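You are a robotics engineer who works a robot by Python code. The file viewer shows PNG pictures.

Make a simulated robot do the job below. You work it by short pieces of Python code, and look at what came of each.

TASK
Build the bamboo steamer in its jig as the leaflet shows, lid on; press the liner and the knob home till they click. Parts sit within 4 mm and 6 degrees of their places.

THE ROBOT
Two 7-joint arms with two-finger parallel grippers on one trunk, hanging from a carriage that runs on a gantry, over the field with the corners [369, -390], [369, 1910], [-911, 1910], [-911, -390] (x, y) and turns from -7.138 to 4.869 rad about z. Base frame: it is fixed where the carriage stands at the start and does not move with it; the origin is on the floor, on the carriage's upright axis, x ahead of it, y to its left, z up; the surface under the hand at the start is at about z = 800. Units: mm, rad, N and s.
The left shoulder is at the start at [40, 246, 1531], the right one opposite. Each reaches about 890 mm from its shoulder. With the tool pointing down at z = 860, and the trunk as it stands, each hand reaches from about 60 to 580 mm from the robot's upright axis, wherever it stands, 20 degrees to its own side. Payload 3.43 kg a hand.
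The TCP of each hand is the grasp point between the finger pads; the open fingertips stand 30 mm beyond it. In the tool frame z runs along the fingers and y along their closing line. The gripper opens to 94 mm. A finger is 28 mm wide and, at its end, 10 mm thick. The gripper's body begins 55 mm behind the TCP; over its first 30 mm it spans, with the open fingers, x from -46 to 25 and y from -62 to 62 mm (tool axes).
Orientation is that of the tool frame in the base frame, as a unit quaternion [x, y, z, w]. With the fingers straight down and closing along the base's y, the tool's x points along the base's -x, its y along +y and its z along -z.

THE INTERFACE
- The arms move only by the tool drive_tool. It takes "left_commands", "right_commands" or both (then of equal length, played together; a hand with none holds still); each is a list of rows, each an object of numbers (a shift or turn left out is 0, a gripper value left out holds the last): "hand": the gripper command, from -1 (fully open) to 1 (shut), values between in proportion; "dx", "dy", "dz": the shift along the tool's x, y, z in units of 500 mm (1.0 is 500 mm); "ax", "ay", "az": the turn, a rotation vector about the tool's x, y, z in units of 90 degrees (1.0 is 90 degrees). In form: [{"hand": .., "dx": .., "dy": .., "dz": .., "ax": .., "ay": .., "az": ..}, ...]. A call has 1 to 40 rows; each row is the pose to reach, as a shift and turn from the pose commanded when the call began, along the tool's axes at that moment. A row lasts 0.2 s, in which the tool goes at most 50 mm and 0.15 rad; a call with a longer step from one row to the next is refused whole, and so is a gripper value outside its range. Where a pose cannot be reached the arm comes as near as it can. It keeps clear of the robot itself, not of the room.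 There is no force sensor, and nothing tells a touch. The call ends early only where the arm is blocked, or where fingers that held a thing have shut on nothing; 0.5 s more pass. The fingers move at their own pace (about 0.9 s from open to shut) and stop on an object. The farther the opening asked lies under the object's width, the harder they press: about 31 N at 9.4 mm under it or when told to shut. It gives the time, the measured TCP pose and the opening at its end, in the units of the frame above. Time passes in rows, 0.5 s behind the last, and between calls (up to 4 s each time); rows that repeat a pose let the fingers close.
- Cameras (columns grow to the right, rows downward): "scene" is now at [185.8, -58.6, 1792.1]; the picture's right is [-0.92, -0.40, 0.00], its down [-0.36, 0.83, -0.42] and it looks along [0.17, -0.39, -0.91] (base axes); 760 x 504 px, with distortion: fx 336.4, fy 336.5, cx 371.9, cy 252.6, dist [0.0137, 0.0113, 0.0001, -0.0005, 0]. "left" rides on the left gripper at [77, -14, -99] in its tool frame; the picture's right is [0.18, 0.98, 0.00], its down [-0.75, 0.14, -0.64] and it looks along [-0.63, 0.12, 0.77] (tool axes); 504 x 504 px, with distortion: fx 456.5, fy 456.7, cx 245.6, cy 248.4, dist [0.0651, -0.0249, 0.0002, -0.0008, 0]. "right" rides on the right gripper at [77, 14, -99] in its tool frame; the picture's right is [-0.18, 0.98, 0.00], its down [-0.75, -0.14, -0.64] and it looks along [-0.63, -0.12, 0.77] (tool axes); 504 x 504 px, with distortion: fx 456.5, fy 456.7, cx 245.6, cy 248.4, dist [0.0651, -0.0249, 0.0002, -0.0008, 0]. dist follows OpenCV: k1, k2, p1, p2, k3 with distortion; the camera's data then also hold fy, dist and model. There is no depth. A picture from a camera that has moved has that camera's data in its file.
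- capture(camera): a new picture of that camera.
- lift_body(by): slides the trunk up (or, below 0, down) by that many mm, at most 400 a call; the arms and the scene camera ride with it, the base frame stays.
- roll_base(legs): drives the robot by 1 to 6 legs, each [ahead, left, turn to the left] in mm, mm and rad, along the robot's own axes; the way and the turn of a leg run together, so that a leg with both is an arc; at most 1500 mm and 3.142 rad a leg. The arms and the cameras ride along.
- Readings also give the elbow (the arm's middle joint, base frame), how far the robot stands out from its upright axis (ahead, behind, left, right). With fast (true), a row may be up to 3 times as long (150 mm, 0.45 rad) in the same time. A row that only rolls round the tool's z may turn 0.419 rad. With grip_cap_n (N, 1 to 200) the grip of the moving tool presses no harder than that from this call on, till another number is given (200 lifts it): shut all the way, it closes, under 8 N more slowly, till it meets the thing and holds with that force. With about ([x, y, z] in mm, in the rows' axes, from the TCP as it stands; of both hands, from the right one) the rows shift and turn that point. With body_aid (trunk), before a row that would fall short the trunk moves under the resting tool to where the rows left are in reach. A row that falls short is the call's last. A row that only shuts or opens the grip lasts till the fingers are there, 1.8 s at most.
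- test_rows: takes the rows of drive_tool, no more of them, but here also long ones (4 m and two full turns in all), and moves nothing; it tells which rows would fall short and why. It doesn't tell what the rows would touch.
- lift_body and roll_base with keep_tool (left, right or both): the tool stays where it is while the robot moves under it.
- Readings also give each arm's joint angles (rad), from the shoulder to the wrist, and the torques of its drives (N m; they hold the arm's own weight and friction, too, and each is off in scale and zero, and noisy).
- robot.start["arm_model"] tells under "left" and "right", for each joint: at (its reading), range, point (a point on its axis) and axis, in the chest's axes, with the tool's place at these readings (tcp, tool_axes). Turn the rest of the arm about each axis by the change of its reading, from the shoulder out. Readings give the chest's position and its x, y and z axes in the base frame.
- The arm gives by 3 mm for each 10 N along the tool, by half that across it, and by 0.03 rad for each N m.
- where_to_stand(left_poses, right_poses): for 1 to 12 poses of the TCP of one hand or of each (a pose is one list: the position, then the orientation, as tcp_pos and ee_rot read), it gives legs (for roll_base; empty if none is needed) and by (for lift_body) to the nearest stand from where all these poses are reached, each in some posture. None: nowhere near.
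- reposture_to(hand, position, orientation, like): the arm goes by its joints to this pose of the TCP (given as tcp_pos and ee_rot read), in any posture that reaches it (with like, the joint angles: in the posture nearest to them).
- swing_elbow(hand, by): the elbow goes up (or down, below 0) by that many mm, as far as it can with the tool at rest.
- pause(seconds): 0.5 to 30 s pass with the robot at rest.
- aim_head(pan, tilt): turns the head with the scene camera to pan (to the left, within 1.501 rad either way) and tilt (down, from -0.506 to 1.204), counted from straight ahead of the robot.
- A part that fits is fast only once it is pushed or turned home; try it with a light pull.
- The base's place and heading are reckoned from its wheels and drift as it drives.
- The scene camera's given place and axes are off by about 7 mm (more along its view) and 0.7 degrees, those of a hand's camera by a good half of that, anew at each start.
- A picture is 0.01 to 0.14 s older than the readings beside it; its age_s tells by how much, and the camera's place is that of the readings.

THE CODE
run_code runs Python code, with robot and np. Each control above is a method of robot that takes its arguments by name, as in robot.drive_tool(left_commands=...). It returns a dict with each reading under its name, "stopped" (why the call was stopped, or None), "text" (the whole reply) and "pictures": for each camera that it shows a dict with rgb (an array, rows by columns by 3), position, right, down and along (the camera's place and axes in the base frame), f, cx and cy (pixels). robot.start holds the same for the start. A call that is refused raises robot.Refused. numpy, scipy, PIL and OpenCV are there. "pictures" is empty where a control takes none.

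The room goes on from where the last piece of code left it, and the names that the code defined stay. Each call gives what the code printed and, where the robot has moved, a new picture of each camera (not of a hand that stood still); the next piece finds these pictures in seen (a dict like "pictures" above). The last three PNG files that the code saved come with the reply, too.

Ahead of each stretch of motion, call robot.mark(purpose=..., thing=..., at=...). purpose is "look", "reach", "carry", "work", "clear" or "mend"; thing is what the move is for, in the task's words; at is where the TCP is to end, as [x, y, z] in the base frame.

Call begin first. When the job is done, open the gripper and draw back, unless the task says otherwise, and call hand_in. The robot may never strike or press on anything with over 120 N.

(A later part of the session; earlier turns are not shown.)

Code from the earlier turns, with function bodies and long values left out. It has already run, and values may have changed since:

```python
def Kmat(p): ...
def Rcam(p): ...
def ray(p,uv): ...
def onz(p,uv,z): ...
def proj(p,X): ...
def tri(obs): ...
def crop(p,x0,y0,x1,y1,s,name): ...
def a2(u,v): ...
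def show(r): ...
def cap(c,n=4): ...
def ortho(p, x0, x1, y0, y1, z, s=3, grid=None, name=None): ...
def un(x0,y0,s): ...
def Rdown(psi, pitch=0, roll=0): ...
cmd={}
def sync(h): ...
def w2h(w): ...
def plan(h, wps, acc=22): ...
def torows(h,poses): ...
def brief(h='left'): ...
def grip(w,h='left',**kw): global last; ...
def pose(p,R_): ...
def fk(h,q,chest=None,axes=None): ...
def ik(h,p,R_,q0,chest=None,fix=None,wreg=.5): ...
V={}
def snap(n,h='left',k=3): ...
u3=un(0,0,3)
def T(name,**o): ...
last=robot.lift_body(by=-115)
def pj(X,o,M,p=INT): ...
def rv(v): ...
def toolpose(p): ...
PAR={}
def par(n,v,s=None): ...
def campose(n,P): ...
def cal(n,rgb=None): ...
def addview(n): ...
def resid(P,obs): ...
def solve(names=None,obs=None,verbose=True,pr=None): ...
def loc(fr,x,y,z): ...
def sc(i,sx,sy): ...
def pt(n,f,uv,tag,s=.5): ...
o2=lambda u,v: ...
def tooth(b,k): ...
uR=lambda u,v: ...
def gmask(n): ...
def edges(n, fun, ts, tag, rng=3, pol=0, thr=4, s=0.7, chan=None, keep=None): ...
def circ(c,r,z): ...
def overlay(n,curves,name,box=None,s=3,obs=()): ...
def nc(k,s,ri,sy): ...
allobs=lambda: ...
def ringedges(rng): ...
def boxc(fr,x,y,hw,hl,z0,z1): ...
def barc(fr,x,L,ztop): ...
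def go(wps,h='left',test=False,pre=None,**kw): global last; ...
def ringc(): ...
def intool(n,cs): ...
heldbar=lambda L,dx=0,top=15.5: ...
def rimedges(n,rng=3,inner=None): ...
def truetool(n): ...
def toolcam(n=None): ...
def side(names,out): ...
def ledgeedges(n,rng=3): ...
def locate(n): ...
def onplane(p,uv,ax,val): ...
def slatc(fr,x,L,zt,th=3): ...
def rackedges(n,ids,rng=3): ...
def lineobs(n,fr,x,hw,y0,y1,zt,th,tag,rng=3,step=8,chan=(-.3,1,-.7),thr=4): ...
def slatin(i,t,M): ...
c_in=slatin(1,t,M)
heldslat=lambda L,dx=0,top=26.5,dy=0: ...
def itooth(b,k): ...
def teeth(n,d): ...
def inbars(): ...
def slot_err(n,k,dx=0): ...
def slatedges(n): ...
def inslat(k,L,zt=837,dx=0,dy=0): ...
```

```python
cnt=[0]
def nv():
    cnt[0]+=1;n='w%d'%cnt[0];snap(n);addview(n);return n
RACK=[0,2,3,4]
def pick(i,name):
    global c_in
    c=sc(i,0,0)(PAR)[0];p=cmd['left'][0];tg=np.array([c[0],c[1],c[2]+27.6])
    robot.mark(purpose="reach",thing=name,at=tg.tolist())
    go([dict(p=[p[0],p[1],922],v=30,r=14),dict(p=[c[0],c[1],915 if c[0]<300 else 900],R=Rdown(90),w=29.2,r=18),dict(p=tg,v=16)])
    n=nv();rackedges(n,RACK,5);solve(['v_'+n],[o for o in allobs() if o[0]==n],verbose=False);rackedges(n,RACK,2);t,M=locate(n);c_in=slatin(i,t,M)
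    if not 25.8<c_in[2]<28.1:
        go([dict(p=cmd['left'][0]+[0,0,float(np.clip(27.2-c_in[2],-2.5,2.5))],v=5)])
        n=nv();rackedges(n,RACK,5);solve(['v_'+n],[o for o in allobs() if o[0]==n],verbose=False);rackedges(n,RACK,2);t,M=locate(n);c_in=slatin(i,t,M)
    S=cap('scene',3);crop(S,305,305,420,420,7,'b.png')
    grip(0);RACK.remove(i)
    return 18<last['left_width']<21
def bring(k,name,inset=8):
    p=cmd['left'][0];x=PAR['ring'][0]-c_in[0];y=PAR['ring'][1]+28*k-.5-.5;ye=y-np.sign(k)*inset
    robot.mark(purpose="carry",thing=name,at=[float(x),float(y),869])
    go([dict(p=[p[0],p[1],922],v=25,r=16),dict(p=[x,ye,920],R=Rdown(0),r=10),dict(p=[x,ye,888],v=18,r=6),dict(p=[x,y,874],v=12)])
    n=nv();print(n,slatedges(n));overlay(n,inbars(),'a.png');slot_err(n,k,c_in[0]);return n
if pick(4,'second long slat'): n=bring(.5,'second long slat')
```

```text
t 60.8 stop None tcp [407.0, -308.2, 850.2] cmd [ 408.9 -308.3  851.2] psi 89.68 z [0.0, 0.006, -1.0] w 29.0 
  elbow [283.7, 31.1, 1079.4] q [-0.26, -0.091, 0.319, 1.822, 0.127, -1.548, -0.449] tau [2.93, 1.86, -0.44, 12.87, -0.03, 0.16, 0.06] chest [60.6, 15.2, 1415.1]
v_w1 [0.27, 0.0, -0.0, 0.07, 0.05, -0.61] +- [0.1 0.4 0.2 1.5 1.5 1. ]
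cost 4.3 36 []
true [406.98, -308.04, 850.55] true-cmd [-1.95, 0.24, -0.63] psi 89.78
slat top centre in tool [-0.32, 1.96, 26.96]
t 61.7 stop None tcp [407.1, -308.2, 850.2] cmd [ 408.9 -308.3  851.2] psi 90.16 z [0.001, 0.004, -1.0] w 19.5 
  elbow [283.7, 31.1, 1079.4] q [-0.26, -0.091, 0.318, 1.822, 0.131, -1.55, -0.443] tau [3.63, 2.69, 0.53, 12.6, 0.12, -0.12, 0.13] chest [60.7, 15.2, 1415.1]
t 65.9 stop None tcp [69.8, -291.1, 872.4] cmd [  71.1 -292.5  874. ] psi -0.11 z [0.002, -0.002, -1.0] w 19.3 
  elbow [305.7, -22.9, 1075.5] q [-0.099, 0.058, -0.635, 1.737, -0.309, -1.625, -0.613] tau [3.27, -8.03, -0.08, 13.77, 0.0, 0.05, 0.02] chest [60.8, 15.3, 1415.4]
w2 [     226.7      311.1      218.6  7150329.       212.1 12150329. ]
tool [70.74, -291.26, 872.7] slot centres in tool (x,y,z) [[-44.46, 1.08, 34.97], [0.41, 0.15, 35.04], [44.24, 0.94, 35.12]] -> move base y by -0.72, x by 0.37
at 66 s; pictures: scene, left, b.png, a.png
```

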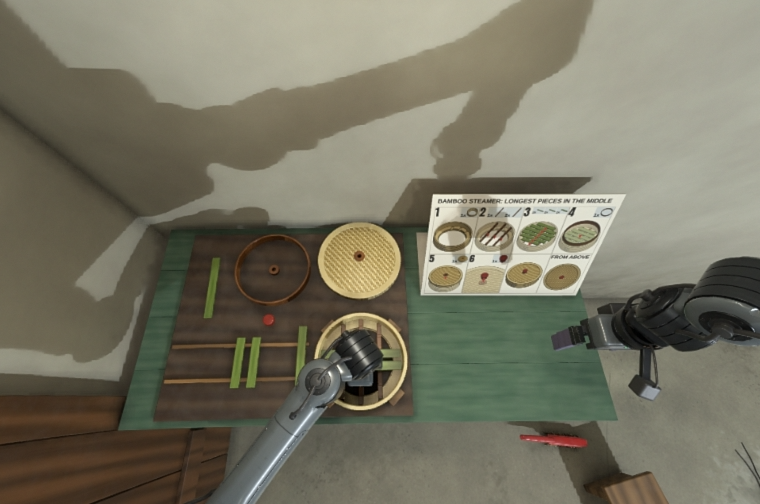

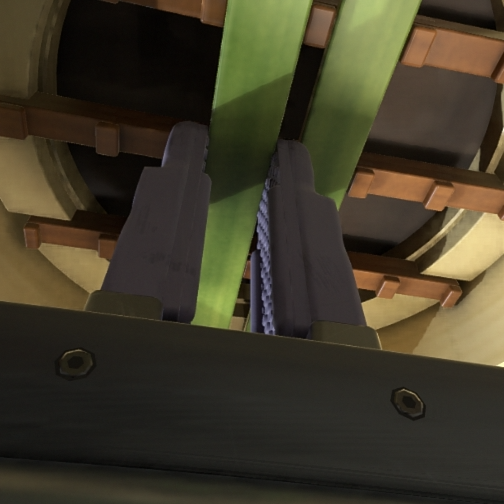

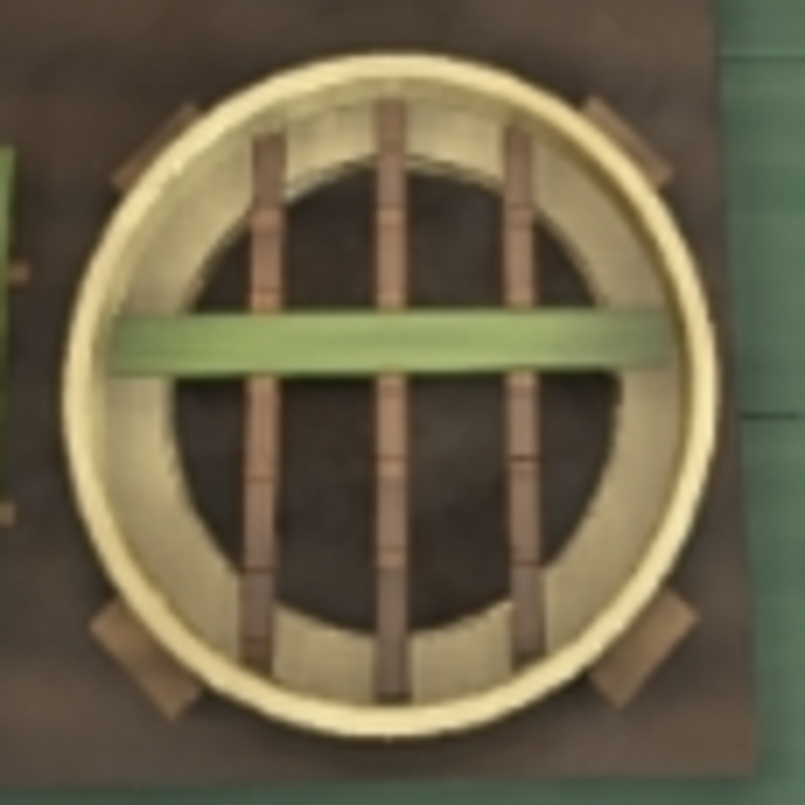

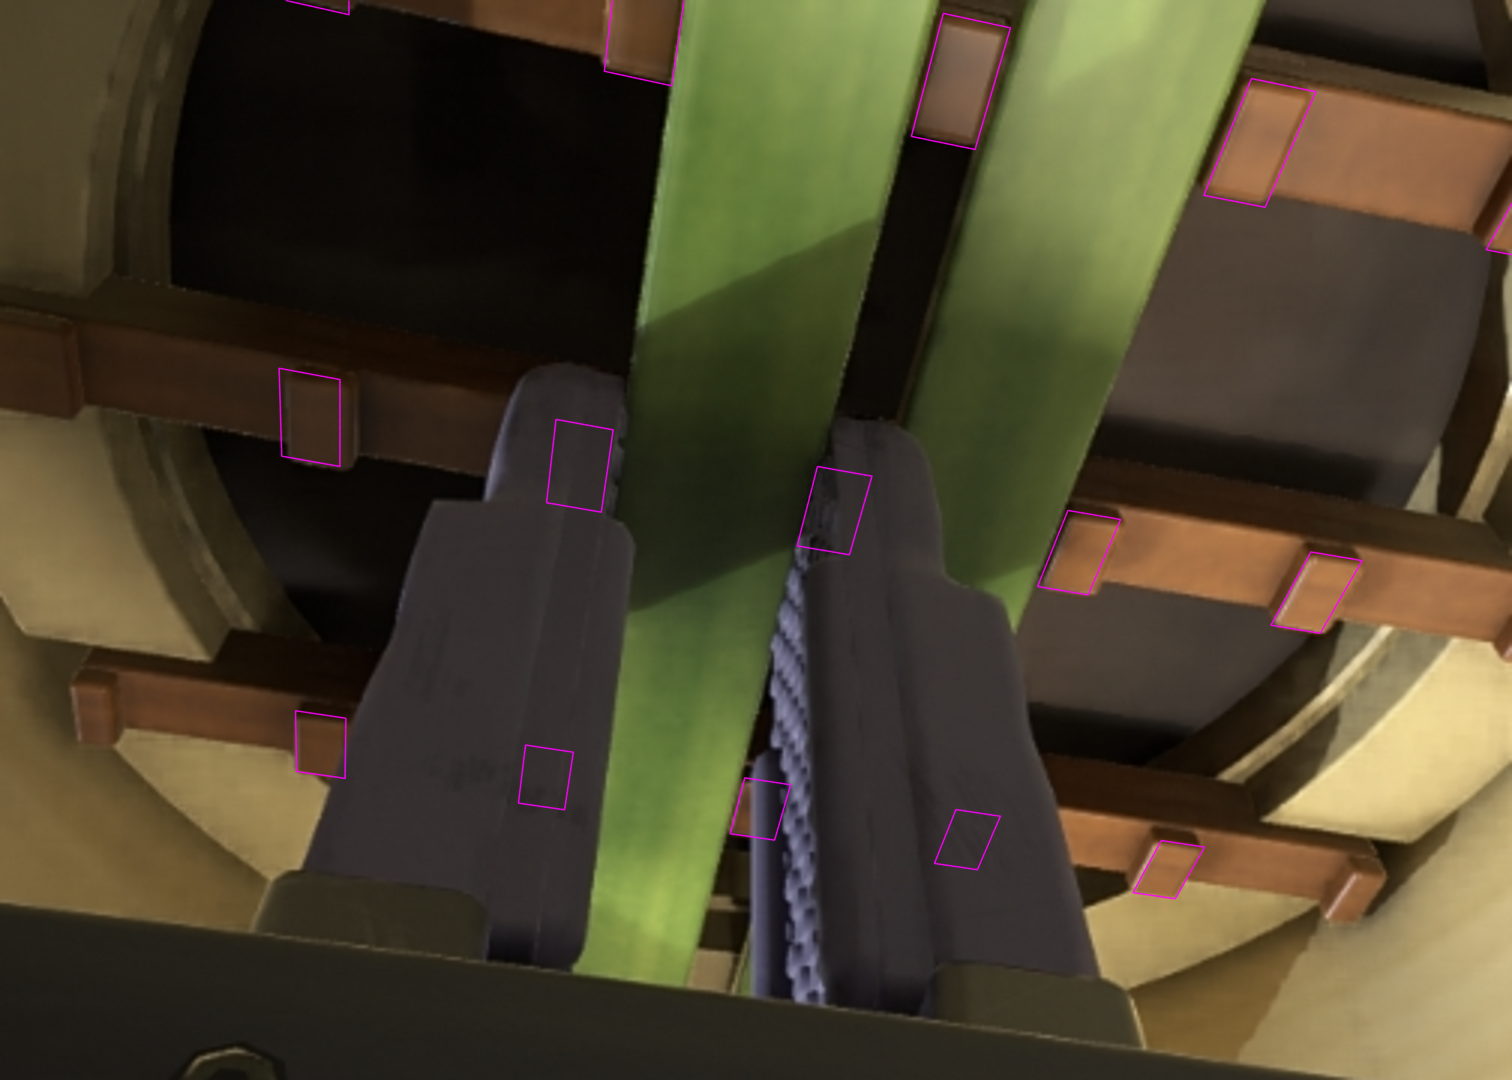

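```python
def slatdepth(n):
    # lateral place and depth of the central slat in the tool frame, from its edges
    im=V[n]['rgb'].astype(float);g=im[...,1]-.5*im[...,0]-.5*im[...,2];tc=toolcam();o=[]
    for v in(60,75,90,105):
        row=g[v-1:v+2].mean(0);c=int(268-v*.19);m=np.median(row[c-25:c+25])/2;a=b=c
        while row[a-1]>m and a>c-60:a-=1
        while row[b+1]>m and b<c+60:b+=1
        a=a-(row[a]-m)/(row[a]-row[a-1]+1e-6);b=b+(row[b]-m)/(row[b]-row[b+1]+1e-6)
        P=onz(tc,[(a,v),(b,v)],30);s=19.9/(P[1,1]-P[0,1]);Q=tc['position']+(P.mean(0)-tc['position'])*s;o.append(Q)
    return np.round(np.median(o,0)[1:],2).tolist()
print([slatdepth(k) for k in('r3','u','v',n)])
def setdown(d,k,L,name,w=26):
    go([dict(p=cmd['left'][0]+d,v=5)])
    a=nv();robot.mark(purpose="clear",thing=name,at=[float(cmd['left'][0][0]),float(cmd['left'][0][1]),922])
    grip(w);b=nv();print('held',slatdepth(a),'released',slatdepth(b));slot_err(b,k)
    overlay(b,inbars()+inslat(k,L,836.7),'a.png')
setdown(np.array([.3,-.8,-3.4]),.5,191.8,'second long slat')
```

```text
[[-0.14, 26.1], [-0.15, 26.13], [-0.15, 31.19], [-0.12, 26.72]]
t 66.4 stop None tcp [70.8, -292.2, 871.1] cmd [  71.4 -293.3  870.6] psi -0.11 z [0.002, -0.004, -1.0] w 19.3 
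  elbow [306.7, -23.5, 1073.8] q [-0.096, 0.056, -0.635, 1.726, -0.309, -1.618, -0.613] tau [4.52, -6.93, -0.64, 13.01, 0.21, 0.11, 0.06] chest [60.7, 15.2, 1415.5]
t 67.4 stop None tcp [70.5, -292.5, 871.1] cmd [  71.4 -293.3  870.6] psi 0.00 z [0.0, -0.004, -1.0] w 28.1 
  elbow [306.7, -23.5, 1073.8] q [-0.096, 0.056, -0.632, 1.726, -0.309, -1.616, -0.613] tau [3.73, -6.73, 0.07, 11.54, 0.11, -0.02, 0.17] chest [60.7, 15.0, 1415.4]
held [-0.12, 26.55] released [-0.87, 31.8]
tool [70.65, -292.53, 871.27] slot centres in tool (x,y,z) [[-44.32, -0.24, 33.59], [0.55, -1.13, 33.61], [44.38, -0.3, 33.63]] -> move base y by 0.56, x by 0.15
at 67 s; pictures: scene, left, a.png
```

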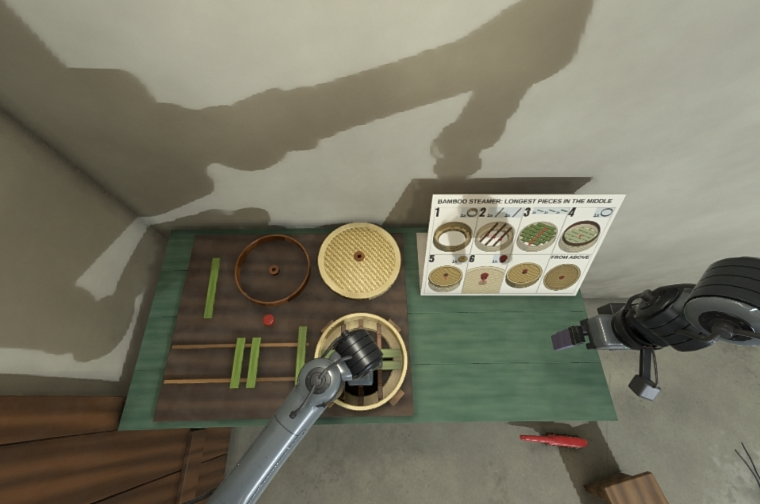

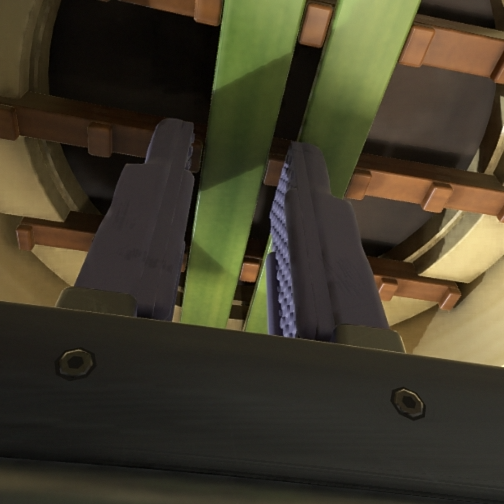

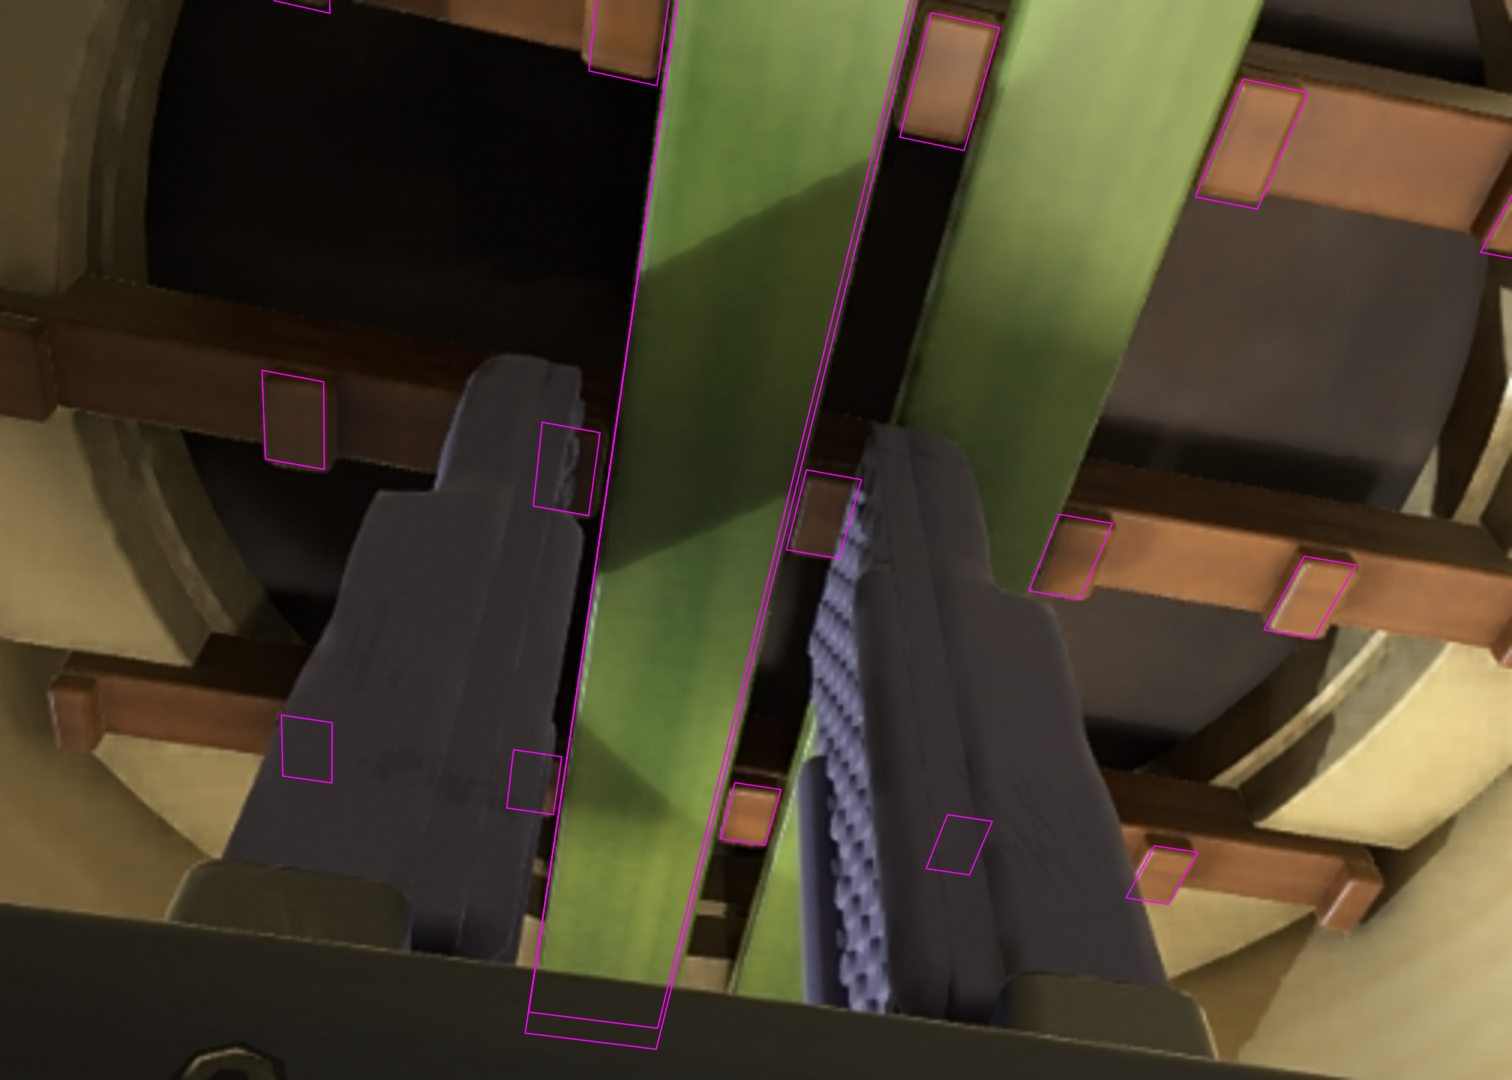

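```python
if pick(0,'medium slat'): n=bring(1.5,'medium slat');print(slatdepth(n))
```

```text
t 71.6 stop None tcp [219.9, -307.4, 850.6] cmd [ 219.1 -308.6  851.2] psi 90.16 z [0.001, 0.001, -1.0] w 28.2 
  elbow [326.8, 36.0, 1082.7] q [-0.276, 0.084, -0.318, 1.831, 0.211, -1.545, 0.133] tau [3.25, -1.85, 0.6, 12.77, 0.04, 0.05, 0.14] chest [60.7, 15.2, 1415.4]
v_w5 [-0.08, -0.09, -0.02, -0.16, -0.09, 0.24] +- [0.1 0.3 0.3 1.5 1.4 1. ]
cost 0.7 34 []
true [219.75, -307.78, 850.4] true-cmd [0.69, 0.81, -0.78] psi 90.09
slat top centre in tool [-0.84, -0.68, 26.82]
t 72.8 stop None tcp [219.9, -307.6, 850.7] cmd [ 219.1 -308.6  851.2] psi 90.16 z [-0.001, 0.001, -1.0] w 19.1 
  elbow [326.8, 36.0, 1082.7] q [-0.276, 0.084, -0.316, 1.831, 0.211, -1.545, 0.133] tau [3.14, -2.89, -0.08, 12.38, 0.09, 0.05, 0.05] chest [60.7, 15.2, 1415.4]
t 77.2 stop None tcp [71.4, -262.6, 873.6] cmd [  71.6 -264.5  874. ] psi 0.11 z [-0.002, -0.0, -1.0] w 19.1 
  elbow [318.6, 0.4, 1077.4] q [-0.15, 0.096, -0.672, 1.798, -0.312, -1.621, -0.565] tau [3.18, -7.55, 0.24, 12.82, 0.02, -0.08, 0.04] chest [60.7, 15.1, 1415.4]
w6 [     226.5      310.8      218.7  8050329.       212.1 12100329. ]
tool [72.13, -262.72, 873.89] slot centres in tool (x,y,z) [[-45.74, 1.59, 36.3], [-0.87, 0.75, 36.24], [42.95, 1.63, 36.17]] -> move base y by -1.33, x by -0.49
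[-0.09, 27.09]
at 77 s; pictures: scene, left, b.png, a.png
```

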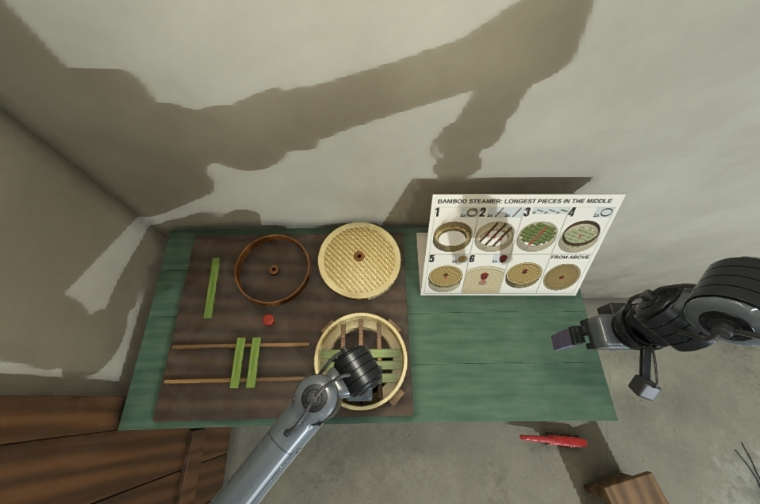

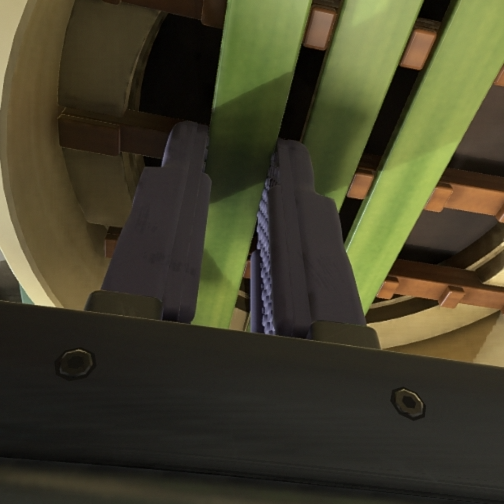

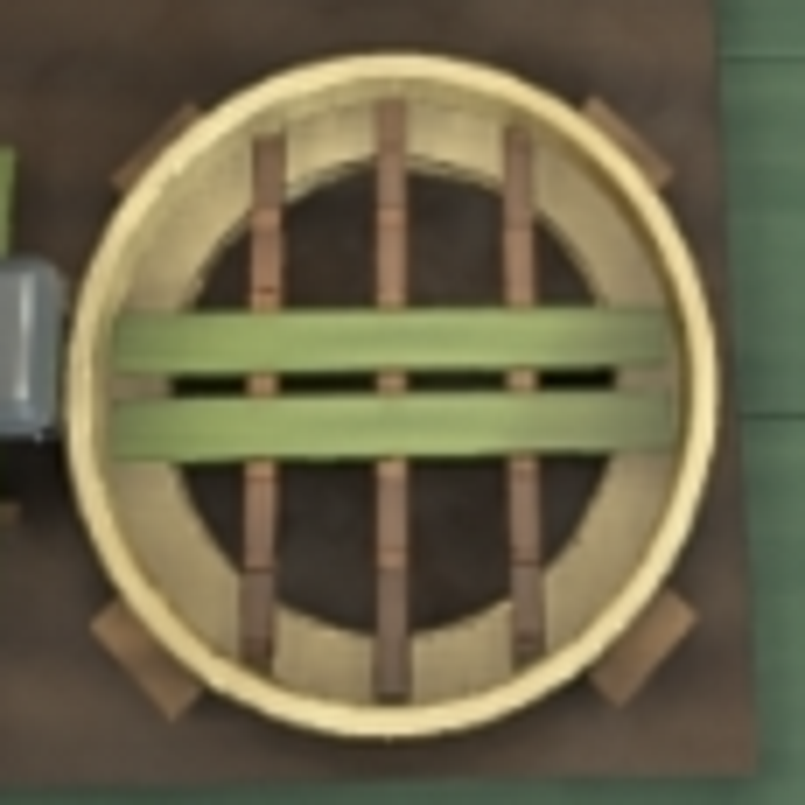

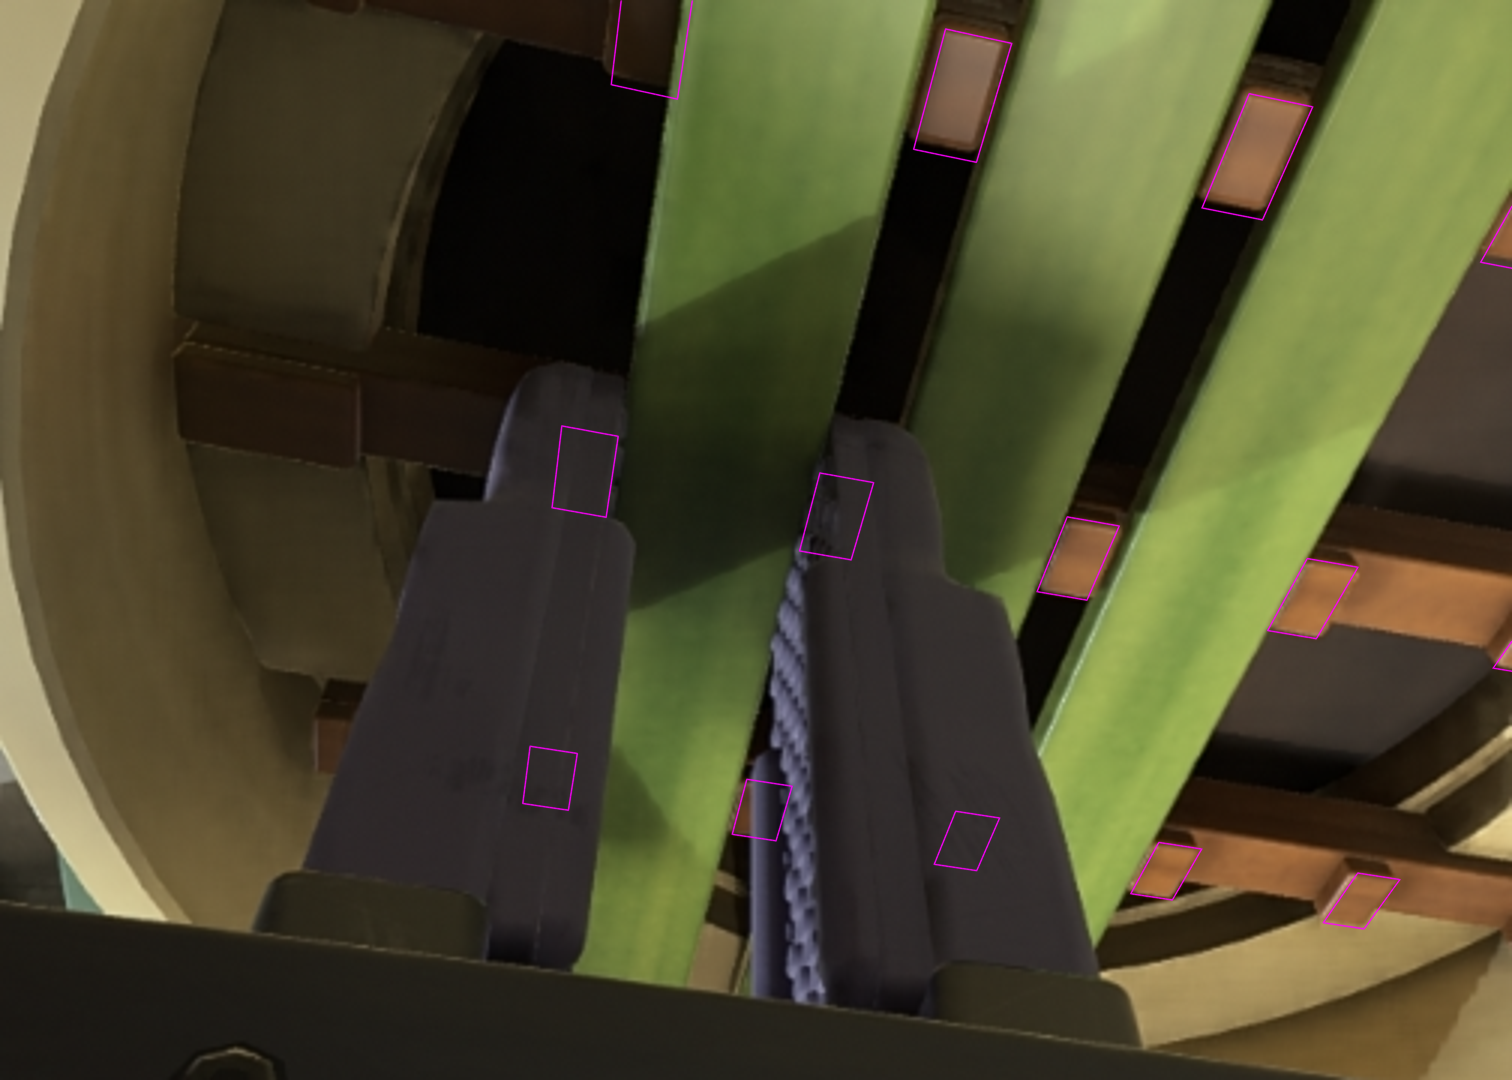

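```python
setdown(np.array([0,-1.1,-3.6]),1.5,168.3,'medium slat')
```

```text
t 77.9 stop None tcp [72.6, -263.9, 870.0] cmd [  71.6 -265.6  870.4] psi 0.23 z [0.0, -0.002, -1.0] w 19.1 
  elbow [320.8, -3.3, 1077.5] q [-0.143, 0.099, -0.677, 1.787, -0.311, -1.613, -0.56] tau [2.89, -6.21, 0.05, 12.72, 0.02, 0.25, 0.06] chest [60.8, 15.2, 1415.5]
t 79.0 stop None tcp [72.2, -263.7, 870.0] cmd [  71.6 -265.6  870.4] psi 0.23 z [0.0, -0.004, -1.0] w 27.7 
  elbow [319.2, -3.4, 1074.1] q [-0.141, 0.101, -0.682, 1.787, -0.309, -1.613, -0.557] tau [3.31, -6.33, -0.65, 11.55, 0.18, 0.19, 0.15] chest [60.8, 15.2, 1415.4]
held [-0.07, 27.13] released [0.85, 32.65]
tool [72.18, -263.68, 870.38] slot centres in tool (x,y,z) [[-45.86, 0.47, 32.71], [-0.99, -0.31, 32.72], [42.83, 0.63, 32.74]] -> move base y by -0.26, x by -1.38
at 79 s; pictures: scene, left, a.png
```

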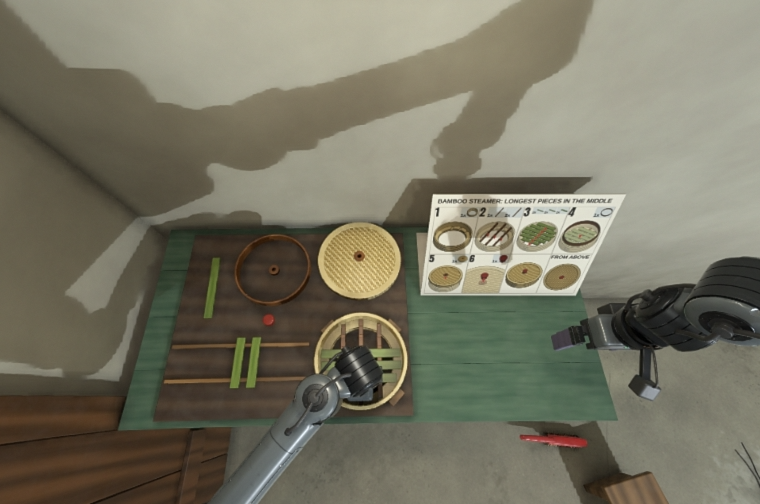

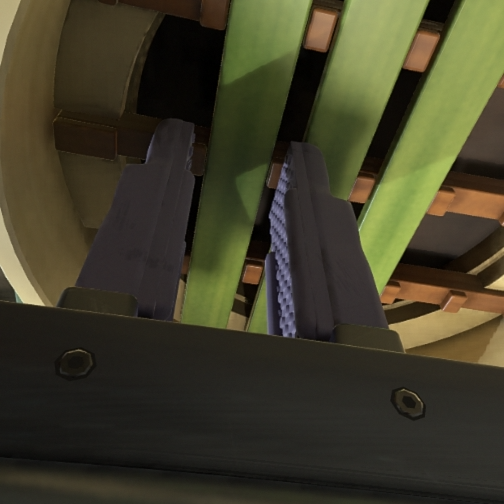

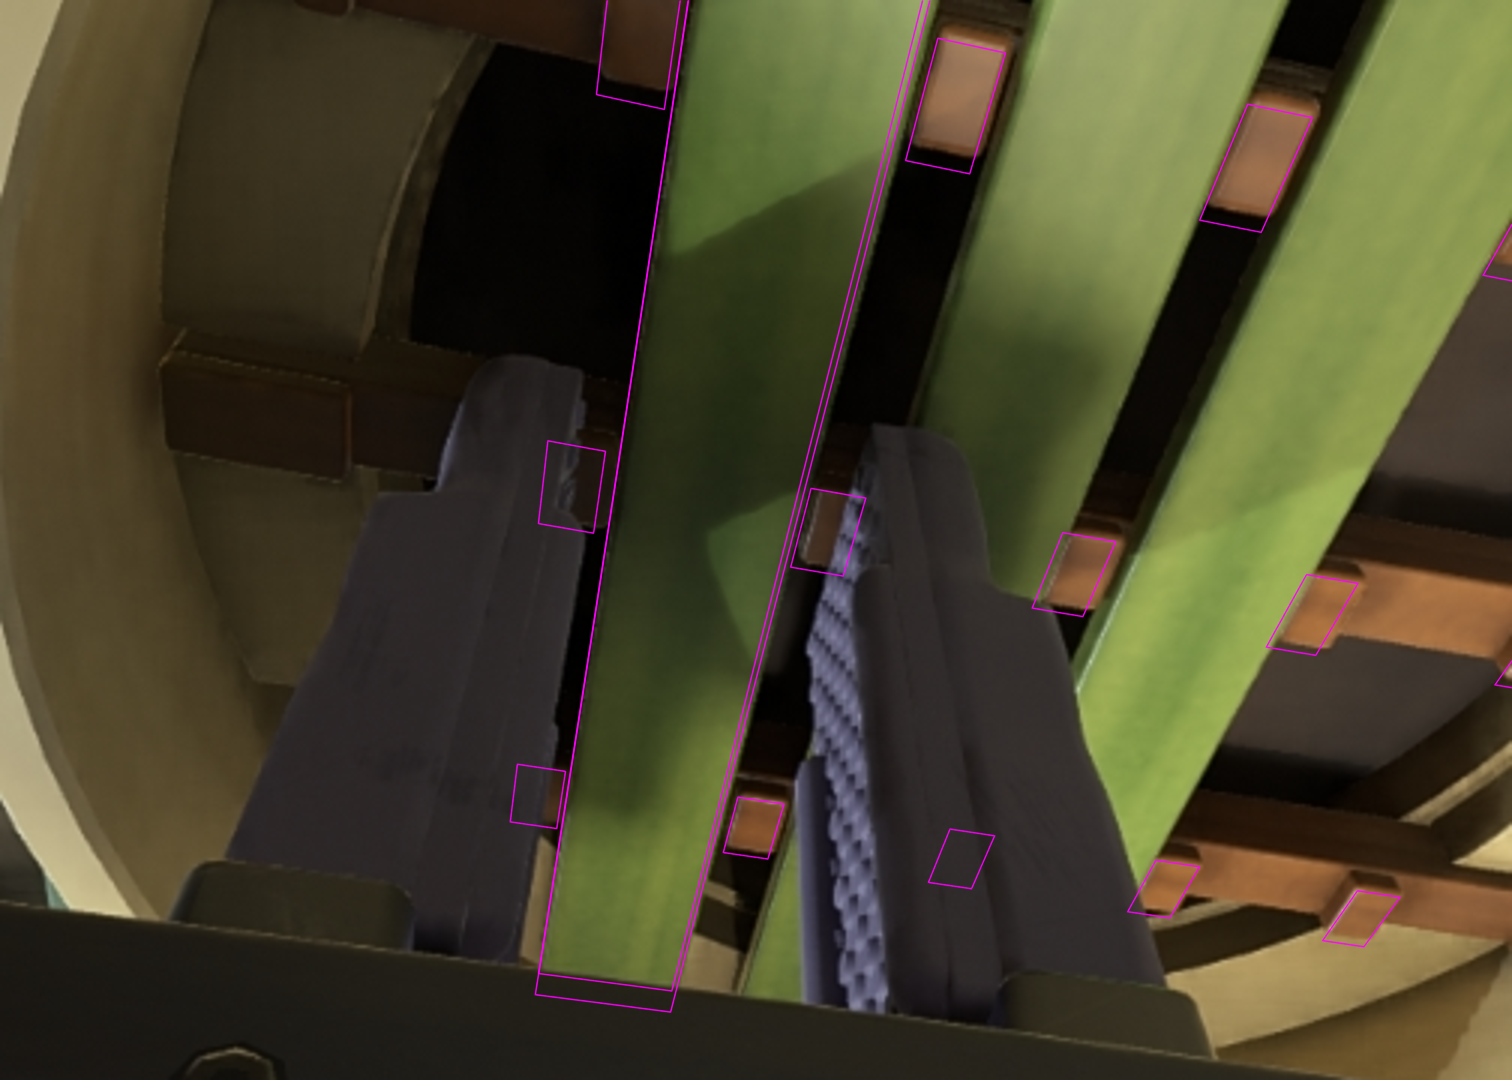

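```python
if pick(2,'short slat'): n=bring(2.5,'short slat');print(slatdepth(n))
```

```text
t 83.0 stop None tcp [332.4, -306.9, 851.4] cmd [ 333.  -308.4  851.2] psi 90.00 z [-0.001, 0.004, -1.0] w 27.8 
  elbow [299.6, 49.8, 1083.4] q [-0.323, -0.024, 0.063, 1.861, 0.166, -1.539, -0.218] tau [2.6, 1.15, 0.12, 13.47, 0.16, 0.12, 0.12] chest [60.7, 15.2, 1415.4]
v_w9 [0.07, 0.3, -0.34, 0.37, -0.03, -0.04] +- [0.1 0.3 0.2 1.4 1.5 1. ]
cost 5.9 45 []
true [332.14, -307.02, 850.58] true-cmd [-0.87, 1.38, -0.6] psi 89.97
slat top centre in tool [-1.48, 0.89, 26.99]
t 84.0 stop None tcp [332.5, -307.4, 851.4] cmd [ 333.  -308.4  851.2] psi 90.00 z [0.001, 0.004, -1.0] w 18.9 
  elbow [299.4, 51.3, 1085.4] q [-0.323, -0.024, 0.061, 1.861, 0.166, -1.539, -0.218] tau [2.32, -0.98, 0.29, 12.3, 0.15, 0.02, 0.13] chest [60.7, 15.2, 1415.4]
t 88.3 stop None tcp [70.9, -238.4, 873.2] cmd [  72.3 -236.5  874. ] psi 0.23 z [-0.0, 0.002, -1.0] w 18.9 
  elbow [332.4, 11.2, 1076.4] q [-0.182, 0.136, -0.714, 1.84, -0.328, -1.62, -0.503] tau [2.91, -7.51, 0.34, 13.17, 0.09, 0.08, -0.01] chest [60.7, 15.2, 1415.4]
w10 [     227.6      312.2      219.5 19850329.       214.  16450329. ]
tool [71.26, -237.63, 873.48] slot centres in tool (x,y,z) [[-44.96, -1.27, 35.79], [-0.09, -2.07, 35.83], [43.73, -1.15, 35.85]] -> move base y by 1.50, x by 1.02
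[0.13, 26.0]
at 88 s; pictures: scene, left, b.png, a.png
```

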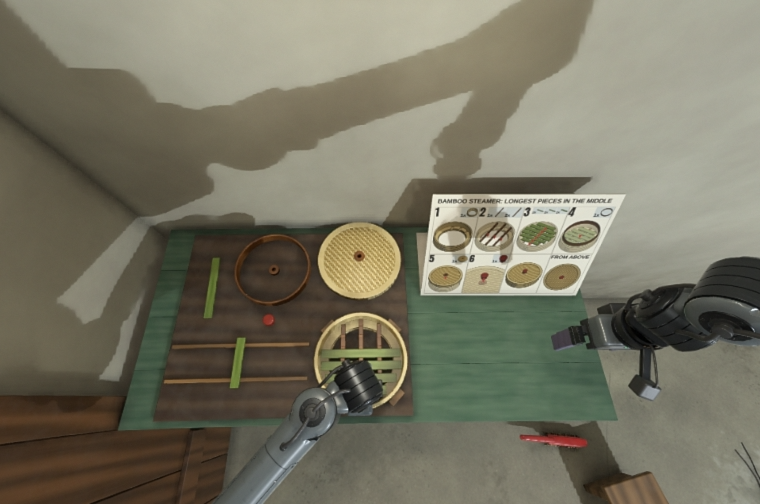

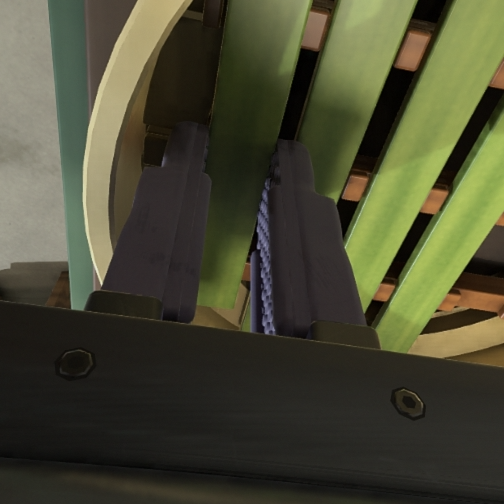

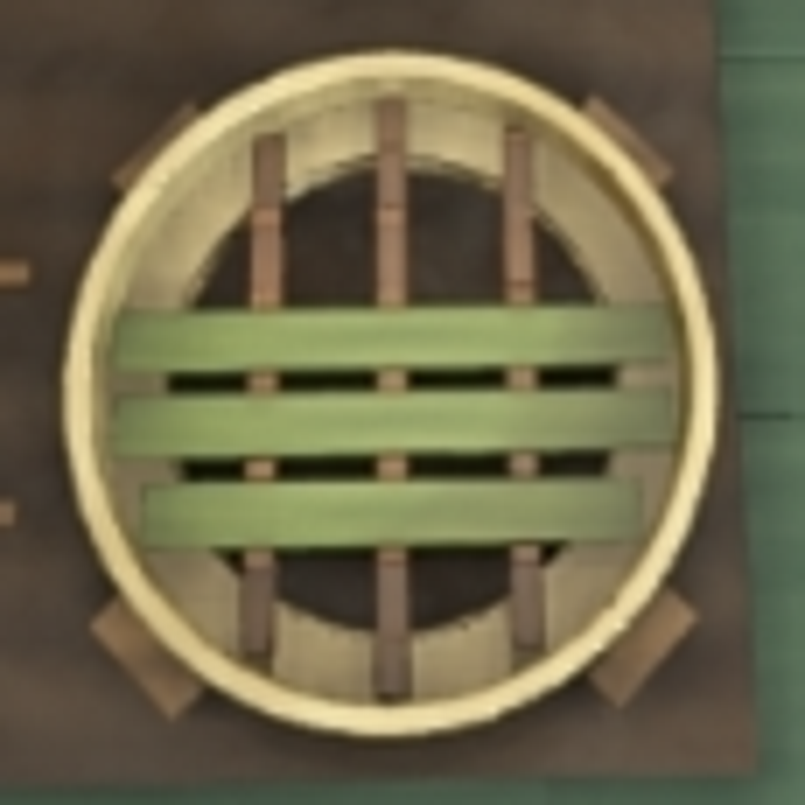

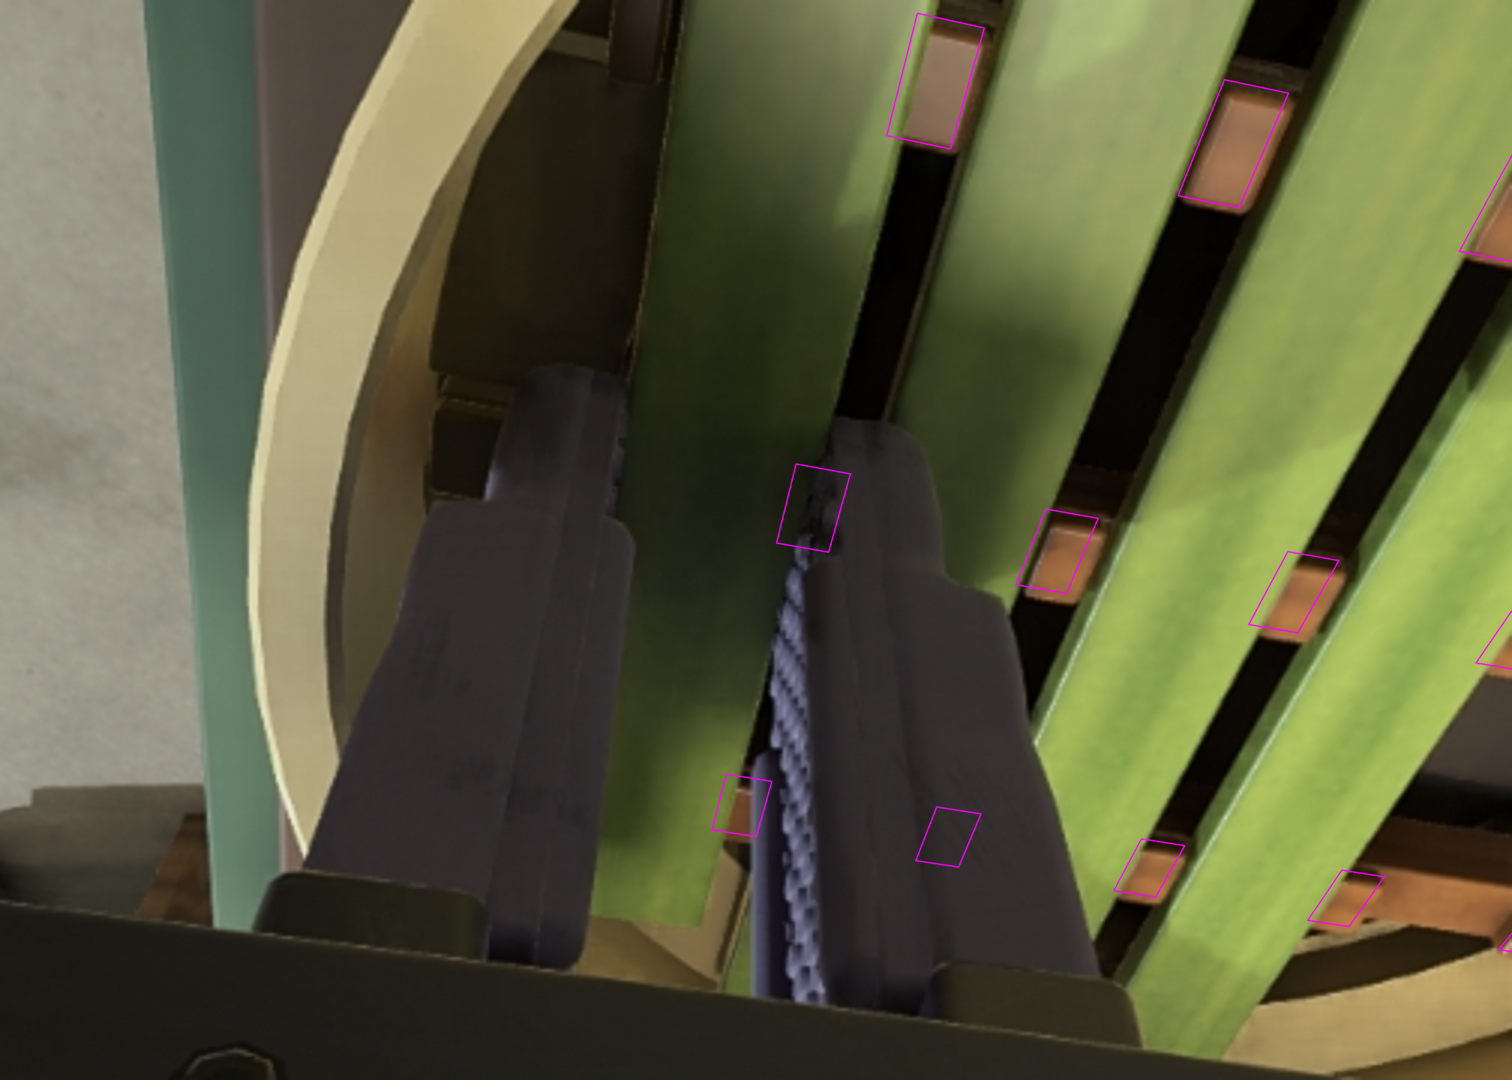

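```python
teeth(n,{(2,1):(1239,151),(1,1):(1064,561),(0,0):(1155,873)})
PAR['iby'][1]=-.4
t,M=locate(n)
e=onz(toolcam(),u3(650,921),26.6);dx=e[0]+116.8/2;print('slat offset',dx)
o=slot_err(n,2.5,dx)
d=np.array([np.clip(PAR['ring'][0]-t[0]-dx,-1.5,1.5),np.clip(-o[:,1].mean(),-1.5,1.5),np.clip(32.4-o[:,2].mean(),-4,-1.5)]);print(d)
setdown(d,2.5,116.8,'short slat',w=24)
```

```text
v_w10 [0.25, 0.61, -0.53, 0.52, -0.14, -0.09] +- [0.2 0.2 0.3 1.5 1.5 1.4]
cost 3.3 12 [('w10', 'it1 1', 0.8)]
true [71.51, -237.02, 872.95] true-cmd [-0.76, -0.54, -1.05] psi 0.10
slat offset -0.8640847667445755
tool [71.51, -237.02, 872.95] slot centres in tool (x,y,z) [[-45.22, -0.64, 35.26], [-0.35, -1.02, 35.3], [43.47, -0.53, 35.33]] -> move base y by 0.73, x by 0.15
[ 0.1  0.7 -2.9]
t 88.7 stop None tcp [72.5, -237.2, 870.6] cmd [  72.4 -235.8  871.1] psi 0.23 z [-0.0, 0.004, -1.0] w 18.9 
  elbow [332.9, 10.0, 1080.0] q [-0.183, 0.14, -0.716, 1.838, -0.326, -1.614, -0.501] tau [3.06, -5.67, -0.68, 12.12, 0.1, 0.02, 0.1] chest [60.8, 15.2, 1415.4]
t 89.5 stop None tcp [72.4, -237.4, 870.7] cmd [  72.4 -235.8  871.1] psi 0.23 z [-0.0, 0.002, -1.0] w 24.3 
  elbow [332.9, 10.0, 1080.0] q [-0.183, 0.14, -0.716, 1.838, -0.326, -1.614, -0.501] tau [3.25, -6.47, 0.61, 12.21, 0.01, -0.03, 0.05] chest [60.7, 15.2, 1415.4]
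held [0.15, 26.38] released [0.15, 32.68]
tool [73.05, -237.36, 871.06] slot centres in tool (x,y,z) [[-46.75, -1.07, 33.38], [-1.88, -1.42, 33.4], [41.95, -0.89, 33.43]] -> move base y by 1.13, x by -2.26
at 90 s; pictures: scene, left, a.png
```

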